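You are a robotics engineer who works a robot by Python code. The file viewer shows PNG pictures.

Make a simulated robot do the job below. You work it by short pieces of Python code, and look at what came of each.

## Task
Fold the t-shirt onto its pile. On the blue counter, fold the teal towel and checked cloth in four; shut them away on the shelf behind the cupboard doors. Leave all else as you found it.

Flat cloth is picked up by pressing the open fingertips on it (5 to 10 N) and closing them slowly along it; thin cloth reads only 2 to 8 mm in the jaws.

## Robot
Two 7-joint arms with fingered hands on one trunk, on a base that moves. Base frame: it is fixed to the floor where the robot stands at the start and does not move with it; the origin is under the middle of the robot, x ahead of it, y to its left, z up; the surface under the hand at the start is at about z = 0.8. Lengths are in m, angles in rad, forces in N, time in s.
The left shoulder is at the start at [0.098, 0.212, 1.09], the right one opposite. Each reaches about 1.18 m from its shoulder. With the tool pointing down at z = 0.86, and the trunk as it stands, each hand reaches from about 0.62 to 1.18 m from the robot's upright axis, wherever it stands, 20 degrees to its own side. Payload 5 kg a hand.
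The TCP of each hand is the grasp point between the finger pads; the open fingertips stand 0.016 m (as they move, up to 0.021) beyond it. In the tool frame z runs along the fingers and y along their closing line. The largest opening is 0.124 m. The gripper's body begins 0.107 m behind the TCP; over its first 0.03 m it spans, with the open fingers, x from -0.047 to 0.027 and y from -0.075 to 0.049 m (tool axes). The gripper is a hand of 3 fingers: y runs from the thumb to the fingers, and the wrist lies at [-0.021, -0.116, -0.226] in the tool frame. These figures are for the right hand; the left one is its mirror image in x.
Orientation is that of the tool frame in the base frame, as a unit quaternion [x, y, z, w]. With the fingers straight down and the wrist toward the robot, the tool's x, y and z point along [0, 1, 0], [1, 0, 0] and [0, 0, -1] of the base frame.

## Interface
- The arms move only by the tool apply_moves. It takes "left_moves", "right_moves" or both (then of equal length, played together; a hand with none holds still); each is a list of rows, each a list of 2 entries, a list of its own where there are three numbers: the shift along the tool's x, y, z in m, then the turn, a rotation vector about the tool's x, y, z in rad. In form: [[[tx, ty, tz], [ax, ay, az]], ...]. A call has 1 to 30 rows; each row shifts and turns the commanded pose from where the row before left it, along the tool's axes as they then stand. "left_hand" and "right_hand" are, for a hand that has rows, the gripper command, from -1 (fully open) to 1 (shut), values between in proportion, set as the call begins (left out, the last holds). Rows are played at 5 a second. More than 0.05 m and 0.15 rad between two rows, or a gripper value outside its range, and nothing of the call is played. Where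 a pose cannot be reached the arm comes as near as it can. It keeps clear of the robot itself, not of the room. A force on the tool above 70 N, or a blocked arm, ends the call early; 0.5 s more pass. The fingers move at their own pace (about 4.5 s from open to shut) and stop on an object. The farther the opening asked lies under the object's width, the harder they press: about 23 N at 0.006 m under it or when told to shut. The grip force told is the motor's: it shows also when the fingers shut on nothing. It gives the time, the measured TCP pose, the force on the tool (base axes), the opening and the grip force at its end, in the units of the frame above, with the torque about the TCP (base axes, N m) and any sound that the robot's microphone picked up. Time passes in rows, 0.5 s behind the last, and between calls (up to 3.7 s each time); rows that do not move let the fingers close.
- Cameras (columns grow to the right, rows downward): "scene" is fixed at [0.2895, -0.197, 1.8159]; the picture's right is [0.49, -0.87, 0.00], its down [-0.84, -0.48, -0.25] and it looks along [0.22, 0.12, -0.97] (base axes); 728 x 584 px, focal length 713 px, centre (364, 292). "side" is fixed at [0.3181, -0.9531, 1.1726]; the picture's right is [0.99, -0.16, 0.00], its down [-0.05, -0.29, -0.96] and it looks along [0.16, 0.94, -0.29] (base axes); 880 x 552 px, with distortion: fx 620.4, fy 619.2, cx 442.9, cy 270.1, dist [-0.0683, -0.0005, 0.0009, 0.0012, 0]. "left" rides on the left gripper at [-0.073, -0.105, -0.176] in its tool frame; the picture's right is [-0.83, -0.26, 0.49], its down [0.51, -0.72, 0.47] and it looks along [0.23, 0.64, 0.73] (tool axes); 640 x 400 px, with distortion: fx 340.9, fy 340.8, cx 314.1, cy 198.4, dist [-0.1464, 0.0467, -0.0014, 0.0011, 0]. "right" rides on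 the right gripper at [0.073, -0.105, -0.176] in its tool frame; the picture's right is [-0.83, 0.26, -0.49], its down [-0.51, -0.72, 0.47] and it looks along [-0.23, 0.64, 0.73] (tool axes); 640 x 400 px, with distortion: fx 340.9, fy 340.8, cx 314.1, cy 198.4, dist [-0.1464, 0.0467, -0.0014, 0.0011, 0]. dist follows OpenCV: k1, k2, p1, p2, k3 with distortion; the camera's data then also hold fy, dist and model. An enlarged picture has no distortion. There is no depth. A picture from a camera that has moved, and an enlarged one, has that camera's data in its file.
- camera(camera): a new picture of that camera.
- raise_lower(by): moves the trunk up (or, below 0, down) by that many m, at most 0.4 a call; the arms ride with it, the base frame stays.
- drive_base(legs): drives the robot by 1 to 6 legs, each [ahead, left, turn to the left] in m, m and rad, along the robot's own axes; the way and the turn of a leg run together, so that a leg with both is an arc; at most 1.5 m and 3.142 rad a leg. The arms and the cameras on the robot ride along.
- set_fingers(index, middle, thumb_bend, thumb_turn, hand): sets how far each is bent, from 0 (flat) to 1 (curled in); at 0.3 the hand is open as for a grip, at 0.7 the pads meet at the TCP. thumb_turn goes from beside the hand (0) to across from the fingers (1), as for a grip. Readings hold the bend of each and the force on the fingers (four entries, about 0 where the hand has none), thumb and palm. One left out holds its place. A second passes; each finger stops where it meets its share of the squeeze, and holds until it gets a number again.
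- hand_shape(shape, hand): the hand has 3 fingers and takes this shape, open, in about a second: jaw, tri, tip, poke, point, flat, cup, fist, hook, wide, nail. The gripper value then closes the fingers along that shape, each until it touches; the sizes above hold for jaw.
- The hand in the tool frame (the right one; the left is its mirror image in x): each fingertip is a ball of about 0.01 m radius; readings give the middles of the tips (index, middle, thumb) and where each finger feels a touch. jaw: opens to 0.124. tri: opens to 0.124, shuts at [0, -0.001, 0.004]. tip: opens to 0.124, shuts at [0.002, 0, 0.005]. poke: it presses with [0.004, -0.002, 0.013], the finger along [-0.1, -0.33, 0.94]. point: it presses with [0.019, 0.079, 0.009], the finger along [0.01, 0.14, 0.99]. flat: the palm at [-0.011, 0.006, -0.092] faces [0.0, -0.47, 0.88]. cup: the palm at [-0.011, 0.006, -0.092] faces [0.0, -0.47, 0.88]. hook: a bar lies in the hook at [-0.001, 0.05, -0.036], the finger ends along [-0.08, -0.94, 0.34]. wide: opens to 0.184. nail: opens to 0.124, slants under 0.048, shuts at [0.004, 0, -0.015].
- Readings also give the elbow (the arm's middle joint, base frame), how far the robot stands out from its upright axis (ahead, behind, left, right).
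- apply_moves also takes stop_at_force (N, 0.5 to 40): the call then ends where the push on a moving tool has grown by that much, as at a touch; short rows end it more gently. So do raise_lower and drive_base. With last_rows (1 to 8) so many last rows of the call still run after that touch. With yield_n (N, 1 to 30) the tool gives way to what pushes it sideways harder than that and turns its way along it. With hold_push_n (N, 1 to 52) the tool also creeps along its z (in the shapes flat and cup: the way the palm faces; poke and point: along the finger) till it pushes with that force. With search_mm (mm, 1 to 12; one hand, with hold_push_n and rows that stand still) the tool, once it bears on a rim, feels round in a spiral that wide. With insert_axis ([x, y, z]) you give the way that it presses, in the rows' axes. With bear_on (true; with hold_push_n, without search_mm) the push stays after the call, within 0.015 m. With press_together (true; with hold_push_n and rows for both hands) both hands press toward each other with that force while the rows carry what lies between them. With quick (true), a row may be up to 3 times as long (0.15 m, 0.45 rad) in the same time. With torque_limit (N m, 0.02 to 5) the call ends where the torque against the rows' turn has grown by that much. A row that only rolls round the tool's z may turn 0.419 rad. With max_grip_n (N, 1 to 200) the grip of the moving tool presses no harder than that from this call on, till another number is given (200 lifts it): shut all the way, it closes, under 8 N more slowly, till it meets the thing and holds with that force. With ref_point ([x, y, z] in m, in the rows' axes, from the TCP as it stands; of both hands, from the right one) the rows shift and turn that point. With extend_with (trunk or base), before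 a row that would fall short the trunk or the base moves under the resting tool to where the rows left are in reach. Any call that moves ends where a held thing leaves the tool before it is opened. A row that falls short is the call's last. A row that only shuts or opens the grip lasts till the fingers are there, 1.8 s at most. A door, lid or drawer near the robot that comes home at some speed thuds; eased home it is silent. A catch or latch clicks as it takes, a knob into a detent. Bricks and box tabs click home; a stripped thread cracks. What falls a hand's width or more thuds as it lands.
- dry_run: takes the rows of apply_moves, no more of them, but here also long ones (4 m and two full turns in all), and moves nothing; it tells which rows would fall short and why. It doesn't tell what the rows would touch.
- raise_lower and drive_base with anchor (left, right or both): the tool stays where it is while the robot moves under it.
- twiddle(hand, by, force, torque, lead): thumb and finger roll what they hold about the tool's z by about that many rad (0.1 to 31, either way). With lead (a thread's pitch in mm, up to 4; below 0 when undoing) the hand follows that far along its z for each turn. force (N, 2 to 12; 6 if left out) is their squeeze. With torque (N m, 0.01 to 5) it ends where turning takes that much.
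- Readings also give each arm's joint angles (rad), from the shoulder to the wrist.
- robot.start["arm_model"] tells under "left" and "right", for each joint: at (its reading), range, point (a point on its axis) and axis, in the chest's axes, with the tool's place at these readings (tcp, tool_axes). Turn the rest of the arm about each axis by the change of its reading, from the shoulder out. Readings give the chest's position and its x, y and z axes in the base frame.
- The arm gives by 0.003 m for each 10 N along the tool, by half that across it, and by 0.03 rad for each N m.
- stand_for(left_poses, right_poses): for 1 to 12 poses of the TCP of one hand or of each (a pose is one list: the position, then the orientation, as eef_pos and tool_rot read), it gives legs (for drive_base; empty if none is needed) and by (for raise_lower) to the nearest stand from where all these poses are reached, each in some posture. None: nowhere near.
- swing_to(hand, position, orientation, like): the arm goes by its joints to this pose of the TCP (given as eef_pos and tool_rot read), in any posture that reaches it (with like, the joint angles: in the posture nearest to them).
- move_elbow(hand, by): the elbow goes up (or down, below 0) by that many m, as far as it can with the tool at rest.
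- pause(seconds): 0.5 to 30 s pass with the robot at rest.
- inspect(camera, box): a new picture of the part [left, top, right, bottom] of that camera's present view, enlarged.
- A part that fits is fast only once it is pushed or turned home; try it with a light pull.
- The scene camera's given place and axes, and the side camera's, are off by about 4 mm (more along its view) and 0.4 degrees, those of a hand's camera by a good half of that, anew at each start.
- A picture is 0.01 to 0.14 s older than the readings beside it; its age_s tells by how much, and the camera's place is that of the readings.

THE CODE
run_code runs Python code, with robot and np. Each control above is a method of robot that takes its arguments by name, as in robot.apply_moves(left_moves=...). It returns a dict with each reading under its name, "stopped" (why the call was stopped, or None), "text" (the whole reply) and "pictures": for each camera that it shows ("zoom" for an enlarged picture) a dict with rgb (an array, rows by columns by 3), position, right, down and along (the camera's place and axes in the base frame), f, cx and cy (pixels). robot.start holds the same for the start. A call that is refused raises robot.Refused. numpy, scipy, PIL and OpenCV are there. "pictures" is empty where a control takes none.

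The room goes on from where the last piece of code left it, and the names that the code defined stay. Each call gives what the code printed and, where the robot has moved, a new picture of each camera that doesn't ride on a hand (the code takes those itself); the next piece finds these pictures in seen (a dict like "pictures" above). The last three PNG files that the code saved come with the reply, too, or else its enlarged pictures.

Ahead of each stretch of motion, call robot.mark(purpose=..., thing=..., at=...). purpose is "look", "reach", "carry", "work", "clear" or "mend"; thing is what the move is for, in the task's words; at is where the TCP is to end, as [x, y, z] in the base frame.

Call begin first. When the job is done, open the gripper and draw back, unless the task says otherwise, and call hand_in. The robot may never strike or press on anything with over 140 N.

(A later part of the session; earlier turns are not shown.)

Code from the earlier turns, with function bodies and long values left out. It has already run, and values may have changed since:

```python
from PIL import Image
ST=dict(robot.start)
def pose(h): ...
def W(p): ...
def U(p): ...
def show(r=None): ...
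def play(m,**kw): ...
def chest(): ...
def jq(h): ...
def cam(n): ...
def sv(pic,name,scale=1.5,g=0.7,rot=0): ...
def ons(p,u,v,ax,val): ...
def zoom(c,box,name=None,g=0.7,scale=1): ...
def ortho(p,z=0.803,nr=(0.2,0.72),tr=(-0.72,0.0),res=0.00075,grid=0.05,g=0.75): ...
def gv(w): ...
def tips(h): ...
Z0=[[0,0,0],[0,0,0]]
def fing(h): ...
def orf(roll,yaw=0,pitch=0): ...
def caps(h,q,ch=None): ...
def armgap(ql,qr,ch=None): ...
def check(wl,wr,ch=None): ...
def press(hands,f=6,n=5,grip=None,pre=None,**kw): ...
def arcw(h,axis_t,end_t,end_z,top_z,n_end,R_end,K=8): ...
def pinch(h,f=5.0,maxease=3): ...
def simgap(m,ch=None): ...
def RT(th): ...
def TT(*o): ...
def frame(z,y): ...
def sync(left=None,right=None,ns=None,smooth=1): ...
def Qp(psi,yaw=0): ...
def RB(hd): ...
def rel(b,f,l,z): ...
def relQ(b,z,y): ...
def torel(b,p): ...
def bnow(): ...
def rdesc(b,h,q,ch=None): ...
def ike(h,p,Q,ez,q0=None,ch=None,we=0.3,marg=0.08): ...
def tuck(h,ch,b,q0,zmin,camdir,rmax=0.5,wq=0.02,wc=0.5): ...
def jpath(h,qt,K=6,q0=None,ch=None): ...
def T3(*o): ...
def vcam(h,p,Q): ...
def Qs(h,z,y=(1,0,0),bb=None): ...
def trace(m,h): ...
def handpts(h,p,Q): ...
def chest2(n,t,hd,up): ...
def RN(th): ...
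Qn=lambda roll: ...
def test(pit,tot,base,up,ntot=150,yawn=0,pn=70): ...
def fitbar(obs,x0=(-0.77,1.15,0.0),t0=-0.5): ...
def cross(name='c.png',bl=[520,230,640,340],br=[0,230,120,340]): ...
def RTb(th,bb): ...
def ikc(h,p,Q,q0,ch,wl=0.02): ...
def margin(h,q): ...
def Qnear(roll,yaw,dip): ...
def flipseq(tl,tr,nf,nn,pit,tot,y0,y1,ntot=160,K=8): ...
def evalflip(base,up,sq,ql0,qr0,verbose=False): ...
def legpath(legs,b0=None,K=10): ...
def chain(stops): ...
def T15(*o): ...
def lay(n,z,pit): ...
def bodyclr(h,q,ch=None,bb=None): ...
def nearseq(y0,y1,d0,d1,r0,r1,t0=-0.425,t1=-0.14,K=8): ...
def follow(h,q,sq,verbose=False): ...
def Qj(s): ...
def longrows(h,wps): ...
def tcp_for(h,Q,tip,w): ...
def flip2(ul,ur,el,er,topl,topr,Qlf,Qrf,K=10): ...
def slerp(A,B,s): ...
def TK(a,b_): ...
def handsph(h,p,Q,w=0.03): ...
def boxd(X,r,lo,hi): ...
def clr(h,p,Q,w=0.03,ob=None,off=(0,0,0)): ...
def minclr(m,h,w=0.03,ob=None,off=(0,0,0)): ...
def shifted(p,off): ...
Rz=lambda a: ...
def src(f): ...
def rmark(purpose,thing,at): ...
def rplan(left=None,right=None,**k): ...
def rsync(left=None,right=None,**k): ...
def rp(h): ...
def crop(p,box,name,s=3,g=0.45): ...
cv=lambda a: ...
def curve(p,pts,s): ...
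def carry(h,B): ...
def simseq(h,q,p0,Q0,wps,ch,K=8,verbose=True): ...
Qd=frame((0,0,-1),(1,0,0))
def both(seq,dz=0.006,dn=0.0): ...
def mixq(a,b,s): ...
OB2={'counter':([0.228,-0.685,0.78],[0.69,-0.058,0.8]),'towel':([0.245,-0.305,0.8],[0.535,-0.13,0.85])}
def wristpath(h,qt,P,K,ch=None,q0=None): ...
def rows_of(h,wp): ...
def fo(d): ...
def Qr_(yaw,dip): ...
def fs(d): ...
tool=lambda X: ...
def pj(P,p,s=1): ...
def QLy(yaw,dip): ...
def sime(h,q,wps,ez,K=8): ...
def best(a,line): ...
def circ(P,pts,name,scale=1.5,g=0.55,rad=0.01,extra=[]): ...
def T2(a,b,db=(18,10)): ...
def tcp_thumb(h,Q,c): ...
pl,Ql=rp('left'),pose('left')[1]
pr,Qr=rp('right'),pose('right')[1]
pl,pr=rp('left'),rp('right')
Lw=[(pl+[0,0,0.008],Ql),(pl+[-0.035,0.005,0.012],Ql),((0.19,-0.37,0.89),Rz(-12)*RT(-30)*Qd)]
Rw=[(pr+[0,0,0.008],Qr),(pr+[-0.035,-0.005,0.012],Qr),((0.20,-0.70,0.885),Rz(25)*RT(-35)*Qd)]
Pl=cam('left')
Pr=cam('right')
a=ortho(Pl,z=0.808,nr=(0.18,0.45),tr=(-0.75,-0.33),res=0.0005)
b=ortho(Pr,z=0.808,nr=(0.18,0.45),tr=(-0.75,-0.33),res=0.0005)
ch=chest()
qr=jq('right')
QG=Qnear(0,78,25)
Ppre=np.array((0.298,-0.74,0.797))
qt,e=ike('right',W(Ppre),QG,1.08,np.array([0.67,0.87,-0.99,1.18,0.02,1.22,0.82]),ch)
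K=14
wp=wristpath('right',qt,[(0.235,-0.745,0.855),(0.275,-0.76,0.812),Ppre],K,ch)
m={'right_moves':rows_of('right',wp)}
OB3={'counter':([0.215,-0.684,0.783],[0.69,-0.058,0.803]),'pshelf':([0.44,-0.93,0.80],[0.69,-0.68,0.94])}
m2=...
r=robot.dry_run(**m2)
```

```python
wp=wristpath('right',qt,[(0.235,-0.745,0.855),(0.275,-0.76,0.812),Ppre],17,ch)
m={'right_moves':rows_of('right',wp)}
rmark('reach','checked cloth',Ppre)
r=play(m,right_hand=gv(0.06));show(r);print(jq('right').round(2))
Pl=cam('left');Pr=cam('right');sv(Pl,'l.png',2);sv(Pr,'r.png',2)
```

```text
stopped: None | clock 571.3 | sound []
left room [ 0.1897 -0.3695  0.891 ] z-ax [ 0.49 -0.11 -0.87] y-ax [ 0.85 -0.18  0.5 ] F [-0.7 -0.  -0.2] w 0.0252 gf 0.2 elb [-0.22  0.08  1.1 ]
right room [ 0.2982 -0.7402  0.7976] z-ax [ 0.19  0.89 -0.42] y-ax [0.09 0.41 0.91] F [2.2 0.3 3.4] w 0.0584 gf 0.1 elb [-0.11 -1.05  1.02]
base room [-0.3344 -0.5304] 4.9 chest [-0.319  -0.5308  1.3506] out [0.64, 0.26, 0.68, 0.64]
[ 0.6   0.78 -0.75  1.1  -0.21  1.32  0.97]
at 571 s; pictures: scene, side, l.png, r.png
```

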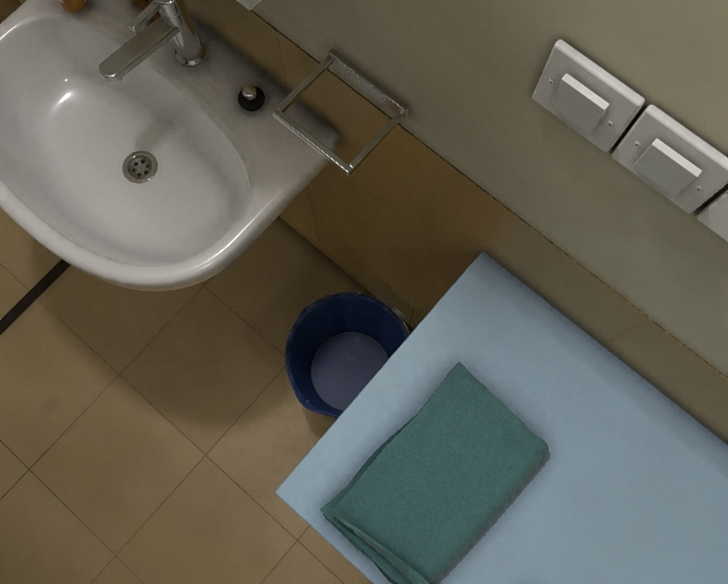

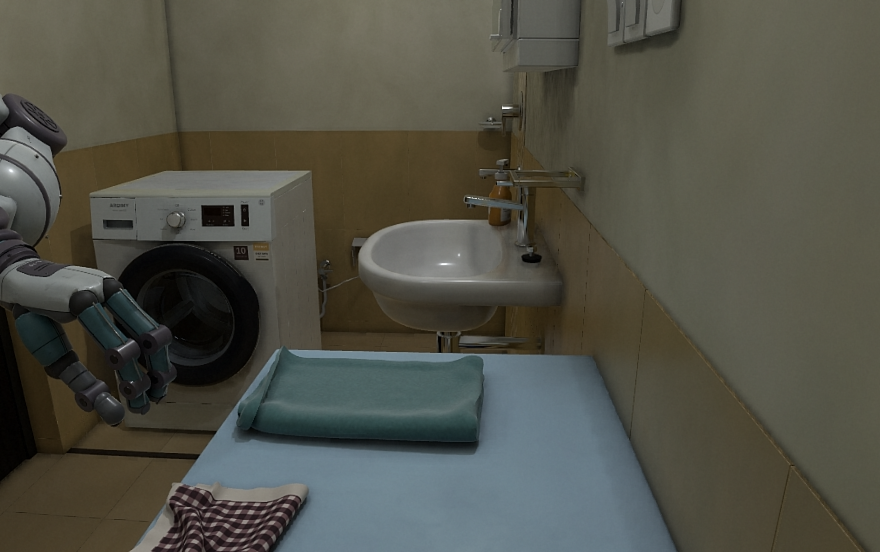

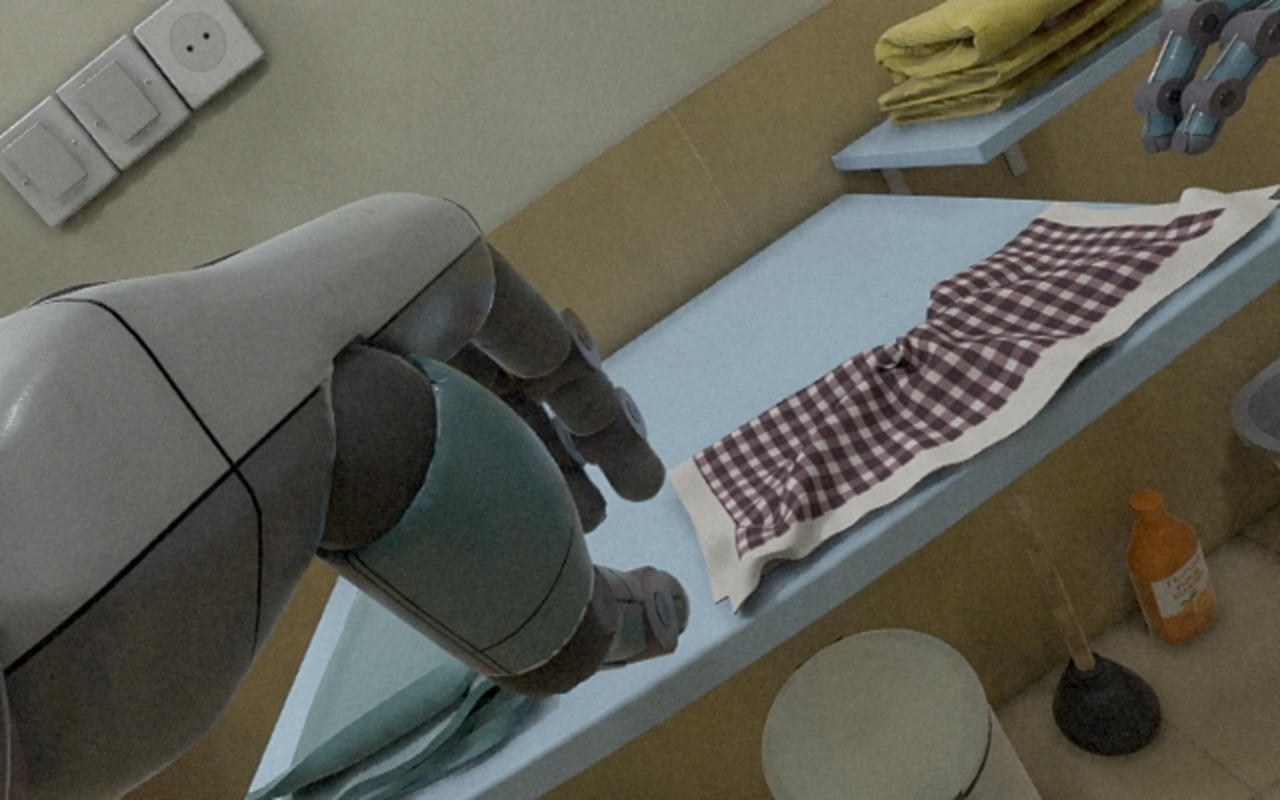

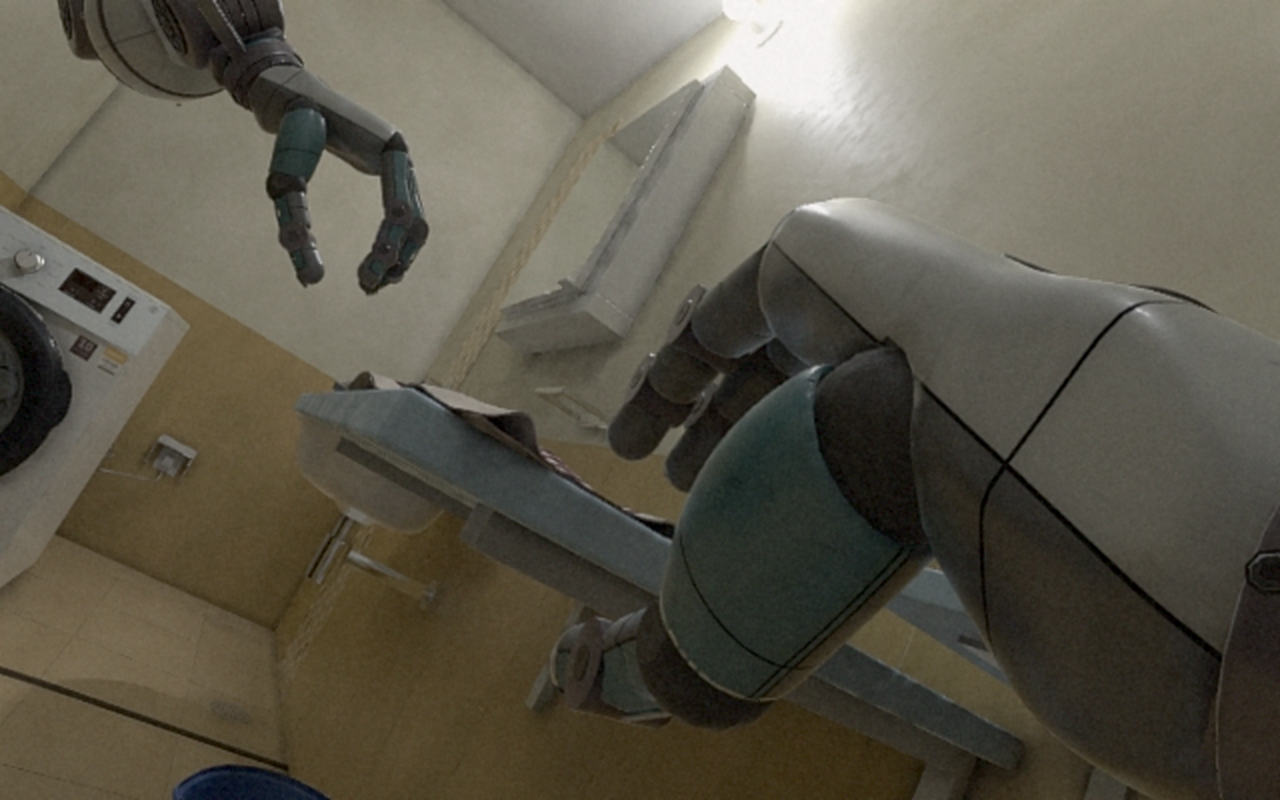

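```python
zr=zoom('right',[150,170,370,350],'zr.png',0.45,2)
print(U(Pr['position']))
for nm,(u,v) in dict(ctop=(412,388),cbot=(393,428),br_top=(480,504),br_bot=(463,541),br_bot2=(478,552),edge_top=(670,540),edge_bot=(657,590)).items():
    print(nm,[ons(Pr,u/2,v/2,1,t).round(3) for t in (-0.683,-0.65,-0.62)])
print('wall end of bracket',ons(Pr,975/2,757/2,0,0.684),'counter far corner',ons(Pr,1022/2,742/2,0,0.684),ons(Pr,1012/2,770/2,0,0.684))
```

```text
[ 0.1841 -0.9233  0.7758]
ctop [array([ 0.225, -0.683,  0.81 ]), array([ 0.23 , -0.65 ,  0.815]), array([ 0.235, -0.62 ,  0.819])]
cbot [array([ 0.226, -0.683,  0.795]), array([ 0.232, -0.65 ,  0.797]), array([ 0.237, -0.62 ,  0.799])]
br_top [array([ 0.268, -0.683,  0.787]), array([ 0.279, -0.65 ,  0.788]), array([ 0.289, -0.62 ,  0.789])]
br_bot [array([ 0.269, -0.683,  0.772]), array([ 0.28 , -0.65 ,  0.772]), array([ 0.291, -0.62 ,  0.771])]
br_bot2 [array([ 0.276, -0.683,  0.771]), array([ 0.288, -0.65 ,  0.77 ]), array([ 0.3 , -0.62,  0.77])]
edge_top [array([ 0.349, -0.683,  0.811]), array([ 0.372, -0.65 ,  0.816]), array([ 0.393, -0.62 ,  0.821])]
edge_bot [array([ 0.354, -0.683,  0.79 ]), array([ 0.378, -0.65 ,  0.792]), array([ 0.399, -0.62 ,  0.794])]
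wall end of bracket [ 0.684  -0.6568  0.7906] counter far corner [ 0.684  -0.6845  0.8122] [ 0.684  -0.684   0.7924]
at 571 s; pictures: zr.png
```

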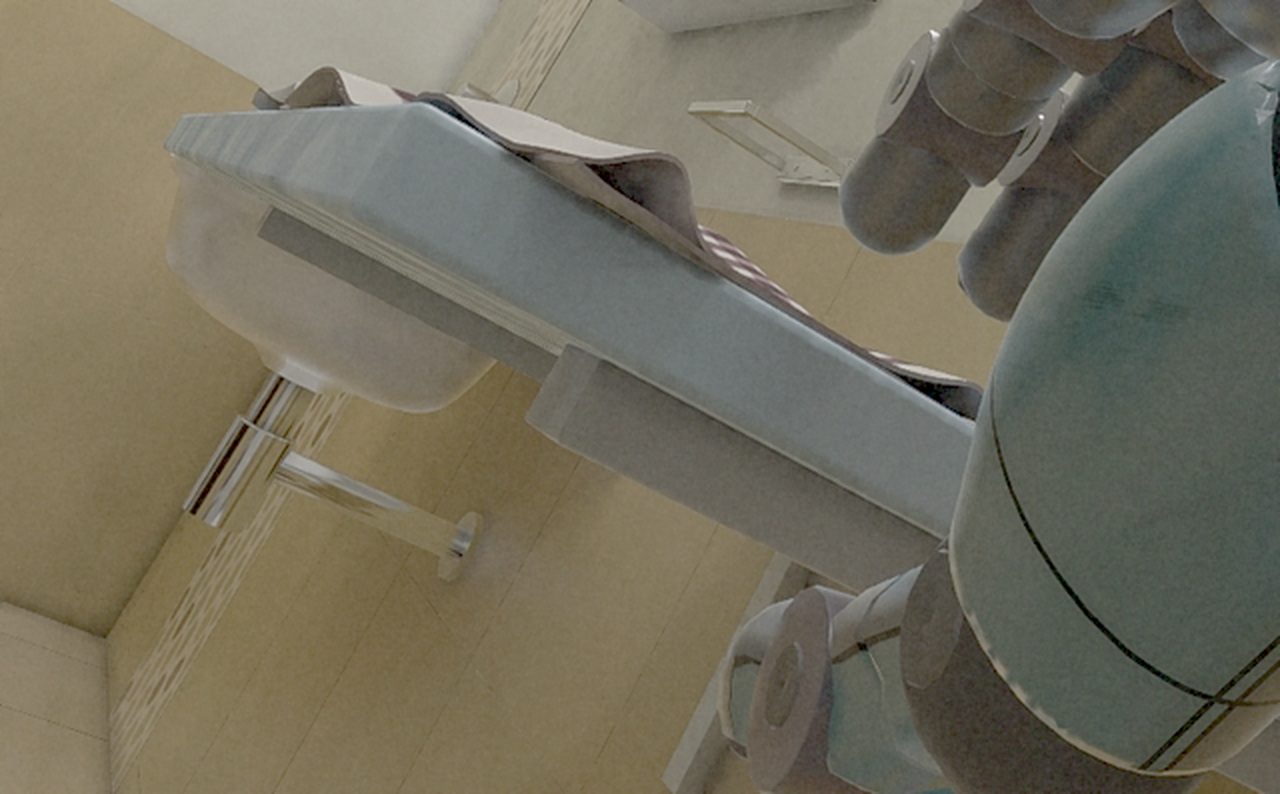

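```python
QG=Qnear(0,80,30)
P1=np.array((0.296,-0.664,0.810))
m=rplan(right=[((0.297,-0.71,0.810),QG),(P1,QG)],step=0.018,smooth=0.01)
OB3={'counter':([0.225,-0.684,0.791],[0.69,-0.058,0.811]),'bracket':([0.28,-0.657,0.77],[0.69,-0.63,0.791])}
print(minclr(m,'right',0.058,OB3));print([(P1+U(QG.apply(np.array(t)))).round(3) for t in ST['right_fingertips']])
rmark('reach','checked cloth',P1-[0,0,0.012])
r=play(m,stop_at_force=None) if False else play(m);show(r)
F0=U(ST['right_ft_force']).copy()
m=rplan(right=[(P1-[0,0,0.022],QG)],n=8)
r=play(m,stop_at_force=2.5);show(r);print(U(ST['right_ft_force'])-F0,ST['right_finger forces'],[U(t).round(3) for t in tips('right')])
Pl=cam('left');Pr=cam('right');zl=zoom('left',[440,20,640,180],'zl.png',0.55,2);zr=zoom('right',[150,170,370,350],'zr.png',0.45,2)
```

```text
{'counter': 0.006, 'bracket': 0.012}
[array([ 0.291, -0.639,  0.843]), array([ 0.316, -0.644,  0.843]), array([ 0.293, -0.681,  0.773])]
stopped: None | clock 572.9 | sound []
left room [ 0.1893 -0.3696  0.8905] z-ax [ 0.49 -0.11 -0.87] y-ax [ 0.85 -0.18  0.5 ] F [-0.7  0.1 -0.4] w 0.0252 gf 0.0 elb [-0.22  0.08  1.1 ]
right room [ 0.2964 -0.6632  0.8092] z-ax [ 0.15  0.85 -0.5 ] y-ax [0.09 0.49 0.86] F [2.  0.2 2.9] w 0.0584 gf 0.1 elb [-0.1  -1.05  1.02]
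base room [-0.3344 -0.5304] 4.9 chest [-0.3192 -0.5308  1.3506] out [0.65, 0.26, 0.68, 0.63]
stopped: None | clock 574.9 | sound []
left room [ 0.1893 -0.3697  0.8906] z-ax [ 0.49 -0.11 -0.87] y-ax [ 0.85 -0.18  0.5 ] F [-0.7  0.1 -0.5] w 0.0252 gf 0.0 elb [-0.22  0.08  1.1 ]
right room [ 0.2961 -0.6643  0.7876] z-ax [ 0.14  0.85 -0.5 ] y-ax [0.09 0.49 0.87] F [1.9 0.3 3. ] w 0.0584 gf 0.1 elb [-0.1  -1.03  1.01]
base room [-0.3344 -0.5304] 4.9 chest [-0.3192 -0.5309  1.3506] out [0.65, 0.26, 0.68, 0.62]
[-0.1178  0.0782  0.1   ] [0.1, 0.0, 0.0, 0.0, 0.0, 0.0] [array([ 0.291, -0.639,  0.821]), array([ 0.316, -0.644,  0.821]), array([ 0.293, -0.682,  0.75 ])]
at 575 s; pictures: scene, side, zl.png, zr.png
```

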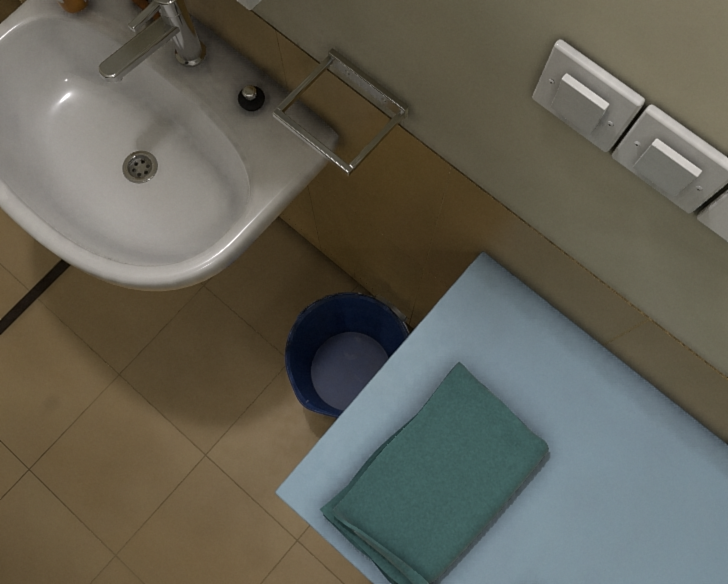

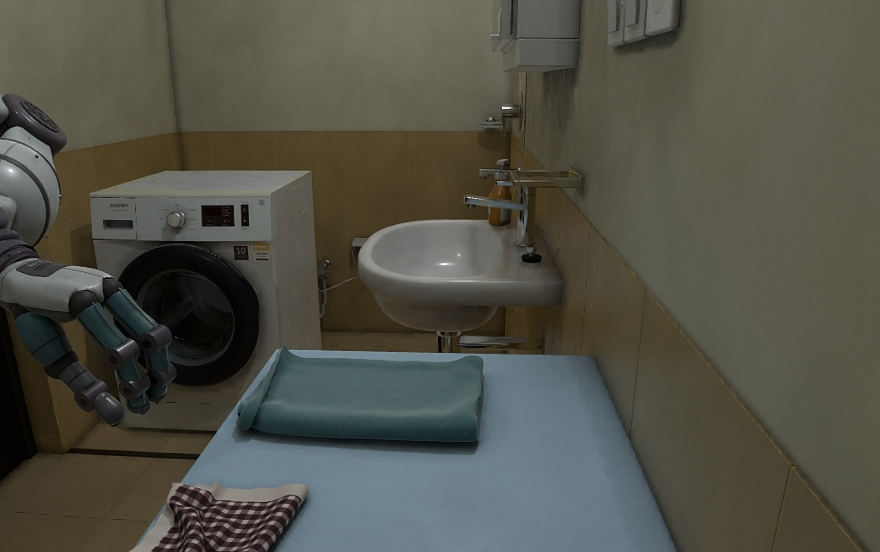

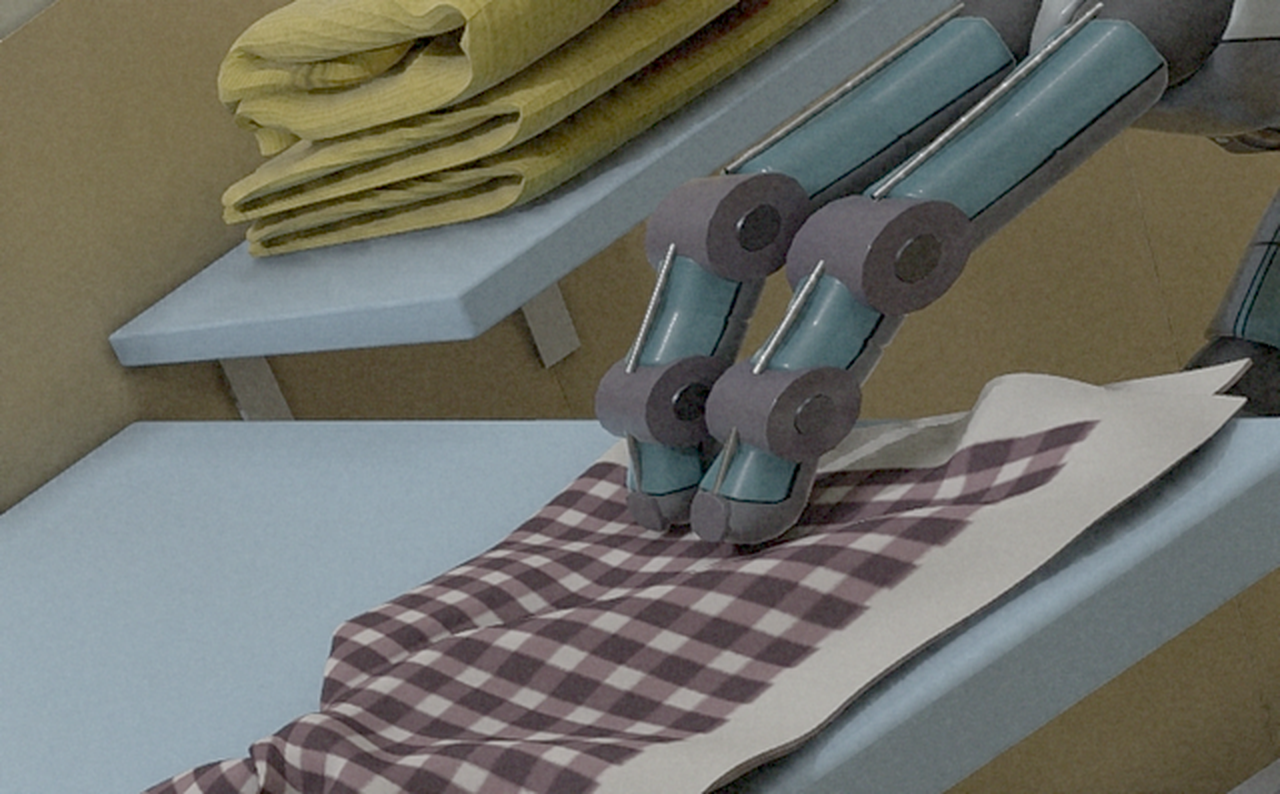

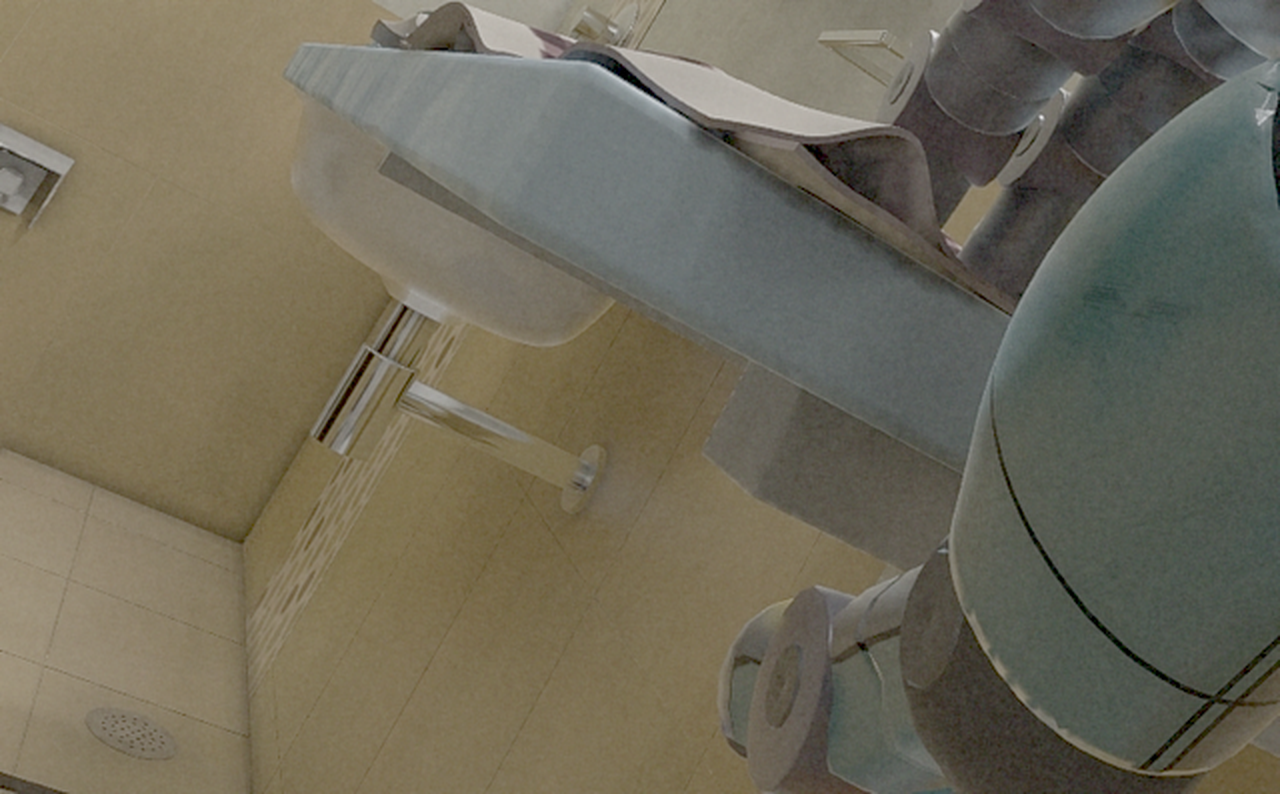

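```python
p=rp('right');m=rplan(right=[(p-[0,0,0.009],QG)],n=6)
r=play(m,stop_at_force=2.5);print(r['stopped'],U(ST['right_ft_force'])-F0,ST['right_finger forces'],[U(t).round(4) for t in tips('right')])
if r['stopped']:
    p=rp('right');rmark('work','checked cloth',p+[0,-0.04,0])
    m=rsync(right=[(p-[0,0,0.0015],QG),(p+[0,-0.039,-0.0015],QG)],ns=[1,7],smooth=0)
    r=play(m);show(r);print(U(ST['right_ft_force'])-F0,ST['right_finger forces'],[U(t).round(4) for t in tips('right')])
Pl=cam('left');Pr=cam('right');sv(Pl,'l.png',2);zr=zoom('right',[150,170,370,350],'zr.png',0.45,2)
```

```text
stopped in row 4 (right hand): the force on the tool changed by as much as was asked; the commanded pose now lies on the row's line, as far along as the tool got [-0.1377  0.1762  2.3   ] [0.0, 0.0, 0.1, 0.0, 0.0, 0.1] [array([ 0.2917, -0.6398,  0.8183]), array([ 0.3146, -0.6428,  0.8173]), array([ 0.2928, -0.6818,  0.7489])]
stopped: None | clock 578.3 | sound []
left room [ 0.1887 -0.3696  0.8903] z-ax [ 0.49 -0.11 -0.87] y-ax [ 0.85 -0.18  0.5 ] F [-0.7 -0.  -0.4] w 0.0252 gf 0.0 elb [-0.22  0.08  1.1 ]
right room [ 0.2957 -0.7031  0.7864] z-ax [ 0.16  0.85 -0.5 ] y-ax [0.08 0.49 0.87] F [1.8 1.6 8.1] w 0.0601 gf 0.0 elb [-0.1  -1.04  1.02]
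base room [-0.3344 -0.5304] 4.9 chest [-0.3201 -0.5311  1.3504] out [0.64, 0.26, 0.68, 0.62]
[-0.1795  1.392   5.2   ] [0.0, 0.0, 0.0, 0.1, 0.0, 0.0] [array([ 0.2904, -0.6781,  0.817 ]), array([ 0.3146, -0.6829,  0.8178]), array([ 0.2929, -0.7205,  0.7491])]
at 579 s; pictures: scene, side, l.png, zr.png
```

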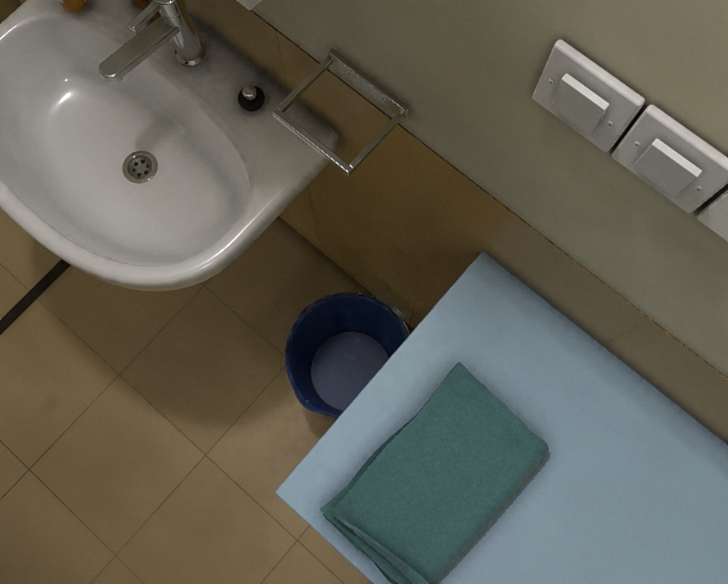

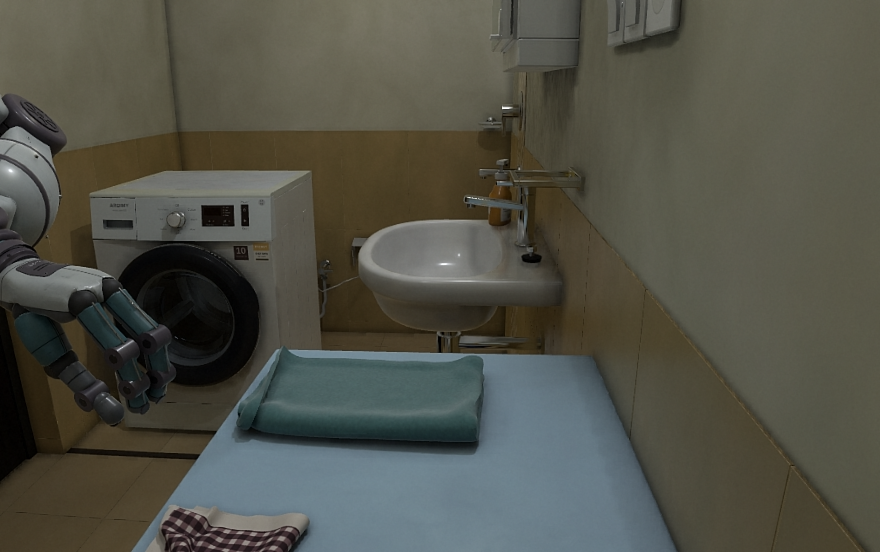

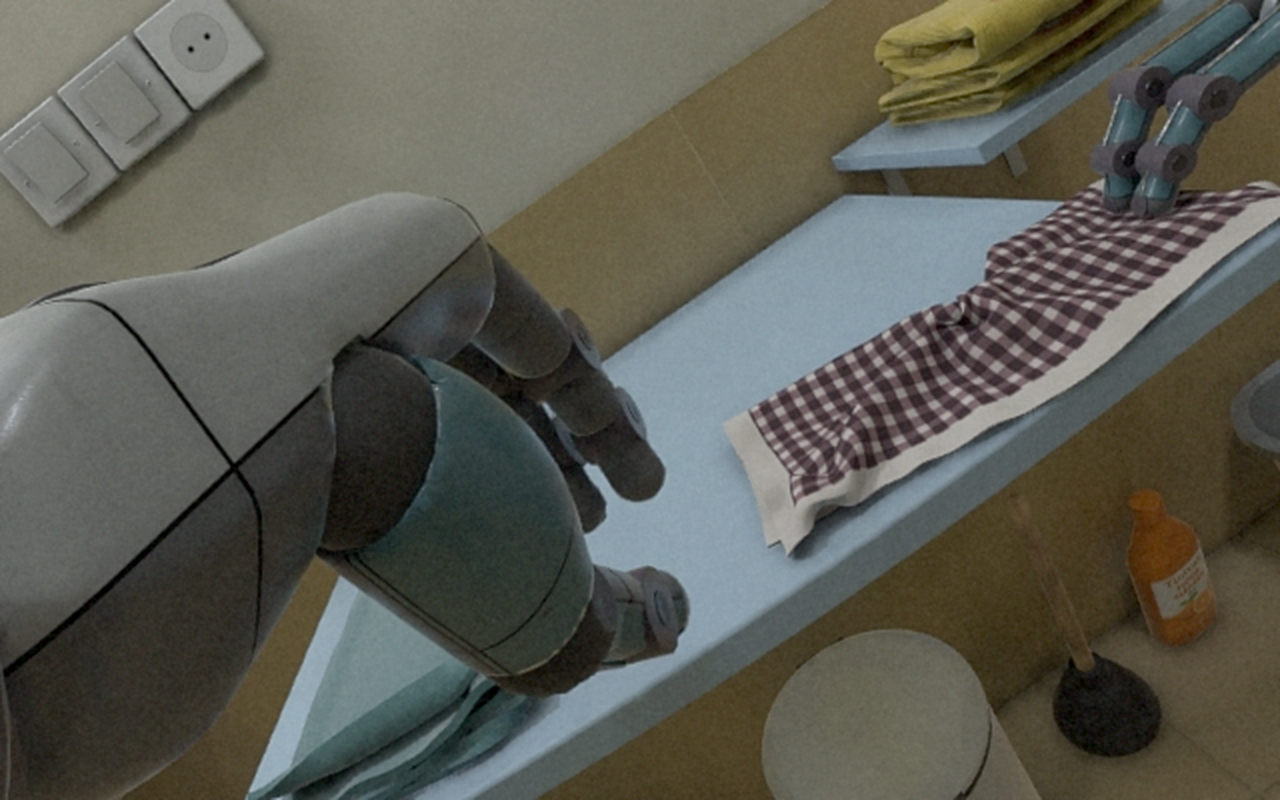

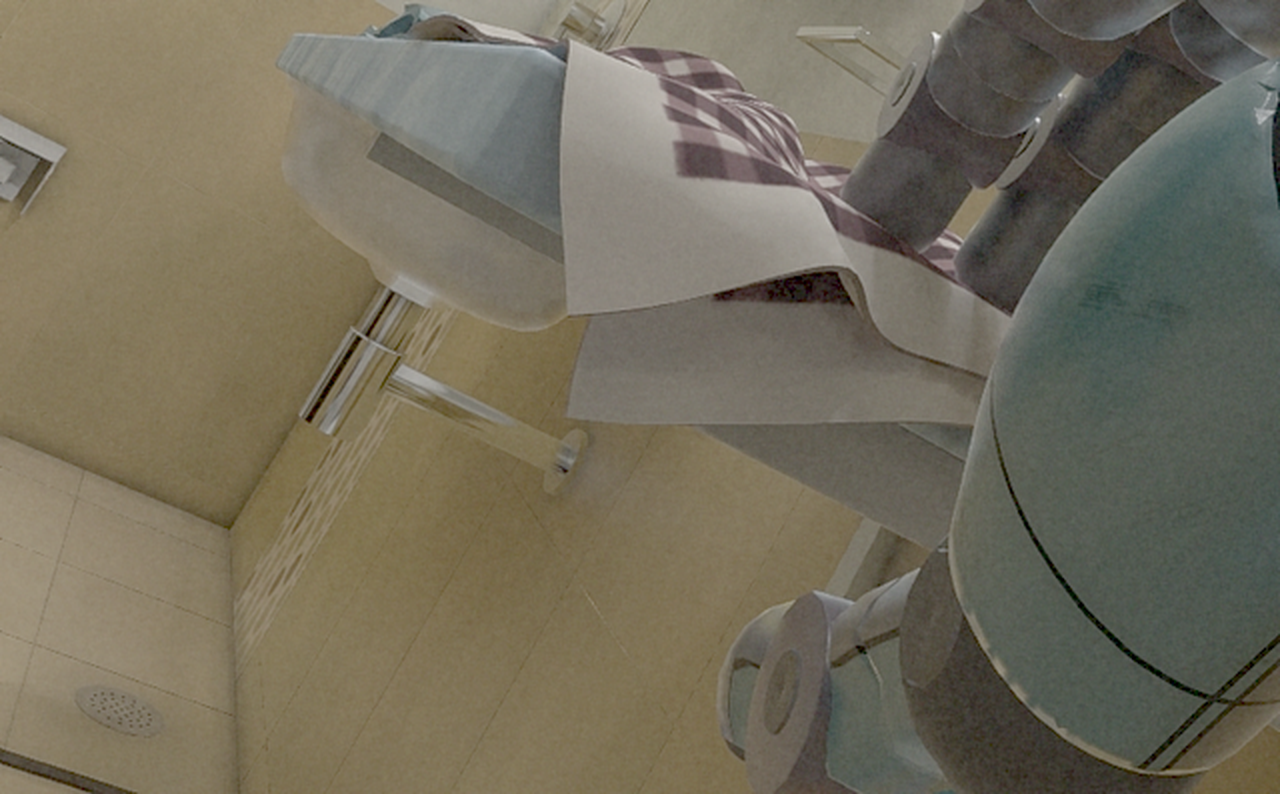

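```python
for nm,(u,v) in dict(botcorner=(568,416),b1=(750,423),b2=(900,423),b3=(970,425),top1=(885,340),top2=(985,375),topcorner=(568,315),slabbot=(940,448)).items():
    print(nm,[ons(zr,u/2,v/2,1,t).round(3) for t in (-0.70,-0.71,-0.72)] if nm!='slabbot' else ons(zr,u/2,v/2,1,-0.684))
Q2=Qnear(0,80,12)
for w in (0.06,0.04,0.02,0.0):
    print(w,[U(Q2.apply(np.array(t))).round(3) for t in ([0.009,0.01+w/2,0.005],[-0.016,0.01+w/2,0.005],[0,-0.011-w/2,0.004])])
```

```text
botcorner [array([ 0.251, -0.7  ,  0.765]), array([ 0.248, -0.71 ,  0.766]), array([ 0.244, -0.72 ,  0.767])]
b1 [array([ 0.276, -0.7  ,  0.775]), array([ 0.271, -0.71 ,  0.776]), array([ 0.266, -0.72 ,  0.776])]
b2 [array([ 0.298, -0.7  ,  0.786]), array([ 0.292, -0.71 ,  0.786]), array([ 0.286, -0.72 ,  0.786])]
b3 [array([ 0.309, -0.7  ,  0.791]), array([ 0.303, -0.71 ,  0.791]), array([ 0.296, -0.72 ,  0.79 ])]
top1 [array([ 0.289, -0.7  ,  0.796]), array([ 0.283, -0.71 ,  0.795]), array([ 0.278, -0.72 ,  0.794])]
top2 [array([ 0.307, -0.7  ,  0.799]), array([ 0.301, -0.71 ,  0.798]), array([ 0.295, -0.72 ,  0.797])]
topcorner [array([ 0.244, -0.7  ,  0.777]), array([ 0.241, -0.71 ,  0.777]), array([ 0.238, -0.72 ,  0.777])]
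slabbot [ 0.3162 -0.684   0.7859]
0.06 [array([-0.007,  0.015,  0.038]), array([0.018, 0.01 , 0.038]), array([-0.001, -0.005, -0.041])]
0.04 [array([-0.007,  0.013,  0.028]), array([0.018, 0.008, 0.028]), array([-0.   , -0.002, -0.031])]
0.02 [array([-0.007,  0.01 ,  0.019]), array([0.017, 0.006, 0.019]), array([-0.   , -0.   , -0.021])]
0.0 [array([-0.008,  0.008,  0.009]), array([0.017, 0.004, 0.009]), array([ 0.   ,  0.002, -0.012])]
at 579 s; pictures: none, as the robot has not moved
```

```python
rmark('reach','checked cloth',(0.296,-0.700,0.811))
m=rplan(right=[((0.296,-0.694,0.7825),Q2)],n=3);r=play(m)
print([U(t).round(4) for t in tips('right')],U(ST['right_ft_force'])-F0)
m=rplan(right=[((0.296,-0.700,0.812),Q2)],n=9);m['right_moves']+= [Z0]*4
r=play(m,right_hand=1.0);show(r);print([U(t).round(4) for t in tips('right')],U(ST['right_ft_force'])-F0)
Pl=cam('left');Pr=cam('right');sv(Pl,'l.png',2);zr=zoom('right',[150,170,370,350],'zr.png',0.45,2)
```

```text
[array([ 0.2908, -0.6797,  0.8177]), array([ 0.3131, -0.6841,  0.8184]), array([ 0.2951, -0.6992,  0.7406])] [1.0187 0.5121 2.4   ]
stopped: None | clock 583.1 | sound []
left room [ 0.1889 -0.37    0.8904] z-ax [ 0.49 -0.11 -0.87] y-ax [ 0.85 -0.18  0.5 ] F [-0.8 -0.1 -0.3] w 0.0252 gf 0.0 elb [-0.22  0.08  1.1 ]
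right room [ 0.2967 -0.7018  0.8126] z-ax [ 0.16  0.97 -0.2 ] y-ax [0.03 0.2  0.98] F [ 2.8 -3.3  6.3] w 0.0 gf 9.2 elb [-0.09 -1.    0.99]
base room [-0.3344 -0.5304] 4.9 chest [-0.32   -0.5314  1.3504] out [0.64, 0.26, 0.68, 0.59]
[array([ 0.2888, -0.6932,  0.8164]), array([ 0.313 , -0.6995,  0.8155]), array([ 0.2959, -0.7011,  0.7979])] [ 0.8116 -3.5087  3.4   ]
at 583 s; pictures: scene, side, l.png, zr.png
```

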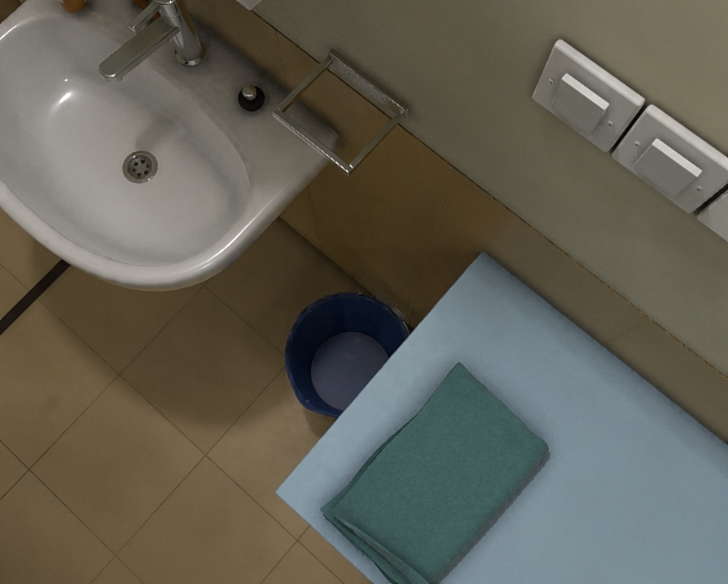

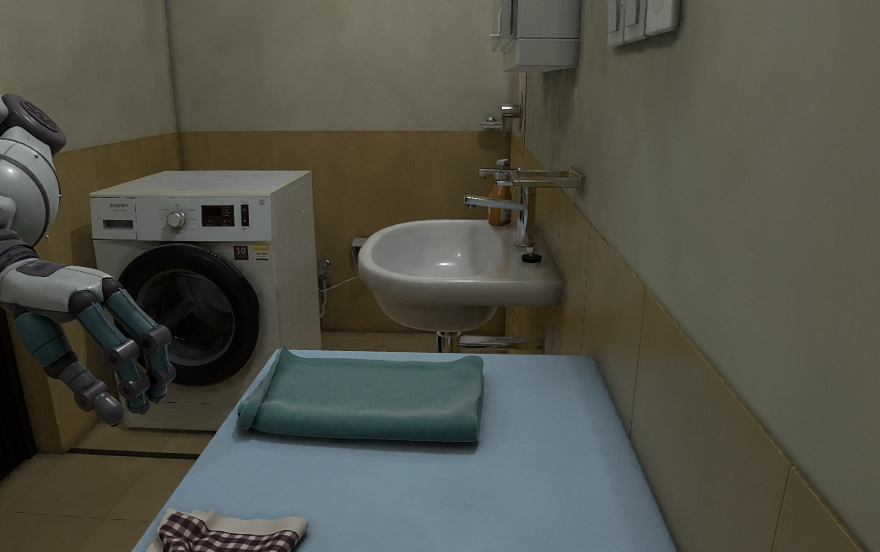

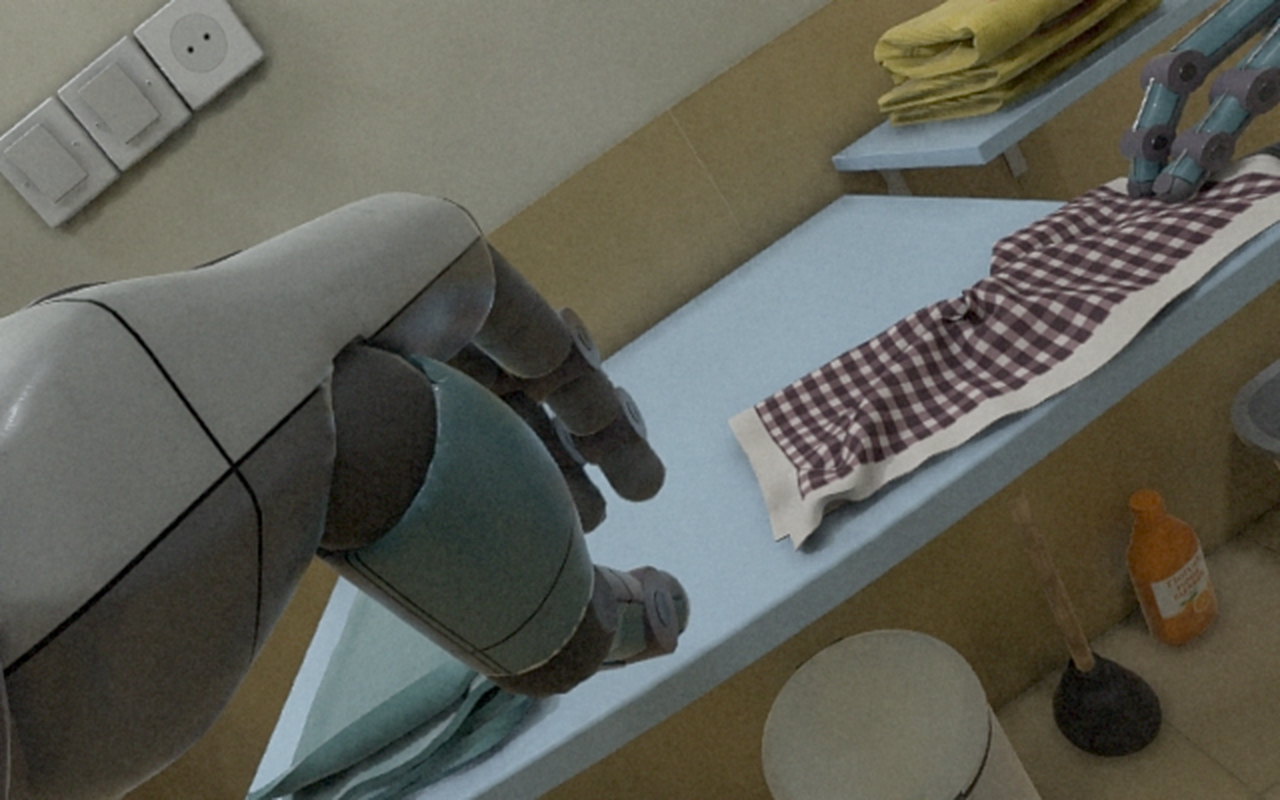

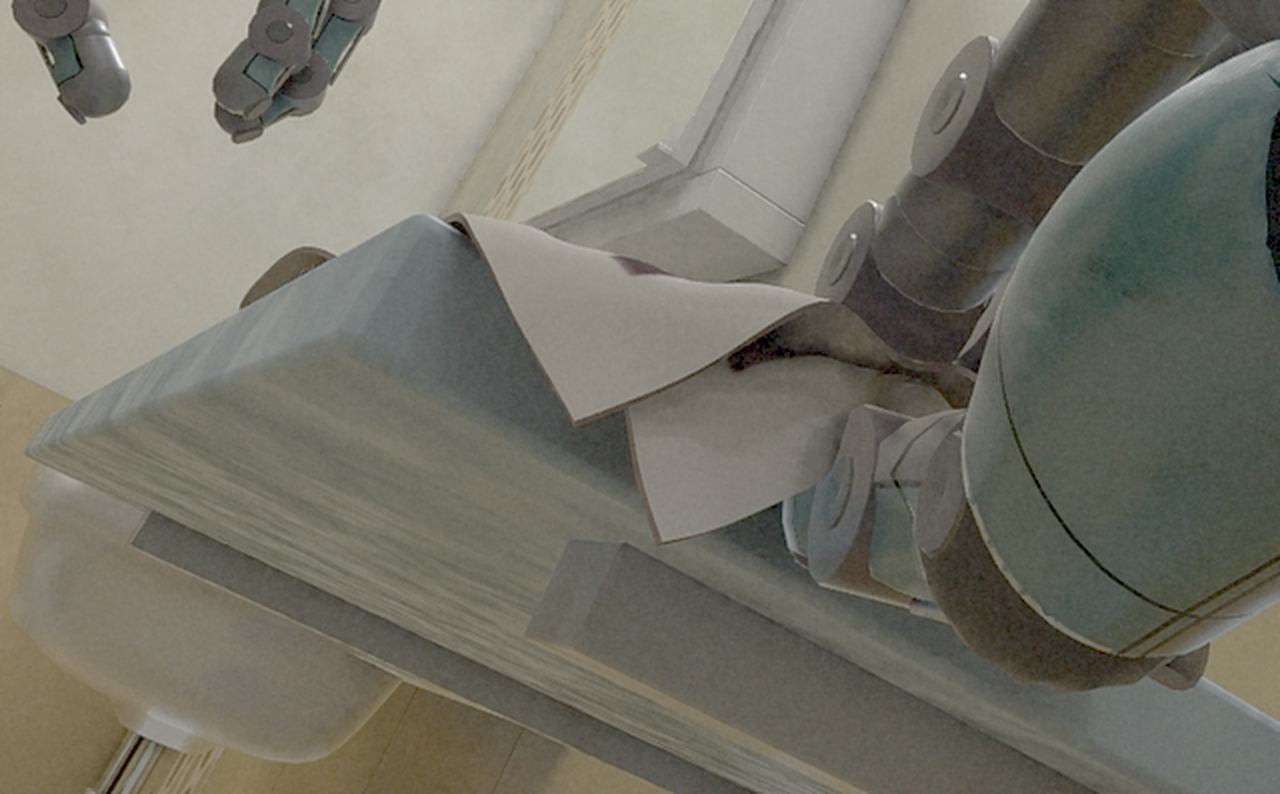

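```python
print('L',ons(Pl,775/2,541/2,2,0.806),'far-left',ons(Pl,729/2,421/2,2,0.82))
n0=0.297
Rw=[((n0,t,z),RN(-th)*Q2) for t,z,th in [(-0.692,0.84,10),(-0.652,0.888,36),(-0.592,0.912,66),(-0.525,0.898,96)]]
Rw2=[((n0,t,z),RN(-th)*Q2) for t,z,th in [(-0.475,0.866,118),(-0.45,0.845,128)]]
QLw=Rz(-22)*RT(-32)*Qd
Lw=[(rp('left')+(np.array((0.115,-0.225,0.915))-rp('left'))*u,mixq(pose('left')[1],QLw,u)) for u in (0.15,0.45,0.8,1,1,1)]
m=rsync(left=Lw,right=Rw+Rw2,ns=[2,4,4,4,3,2],smooth=1)
r=robot.dry_run(**m);print(r['text'][:300]);print(simgap(m)[:2],simgap(m)[2]['right'].round(2),minclr(m,'right',0.0,OB2),minclr(m,'left',0.025,OB2))
print([clr('right',p,Q,0.0,OB2) for p,Q in trace(m,'right')][-3:])
```

```text
L [ 0.2641 -0.4095  0.806 ] far-left [ 0.3698 -0.4298  0.82  ]
every row is in reach
left fingertips at the last pose, as now bent (base frame): [[0.082, -0.262, 0.921], [0.096, -0.242, 0.921], [0.054, -0.233, 0.899]]
right fingertips at the last pose, as now bent (base frame): [[0.195, -0.499, 0.834], [0.219, -0.502, 0.84], [0.201, -0.509, 0.851]]
((np.float64(0.149), 'palm', 'cam'), 18) [ 1.54  0.21 -1.76  1.47 -2.02  1.5   2.93] {'counter': 0.009, 'towel': 0.039} {'counter': 0.089, 'towel': 0.063}
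[{'counter': 0.044, 'towel': 0.086}, {'counter': 0.032, 'towel': 0.061}, {'counter': 0.019, 'towel': 0.039}]
at 583 s; pictures: scene, side
```

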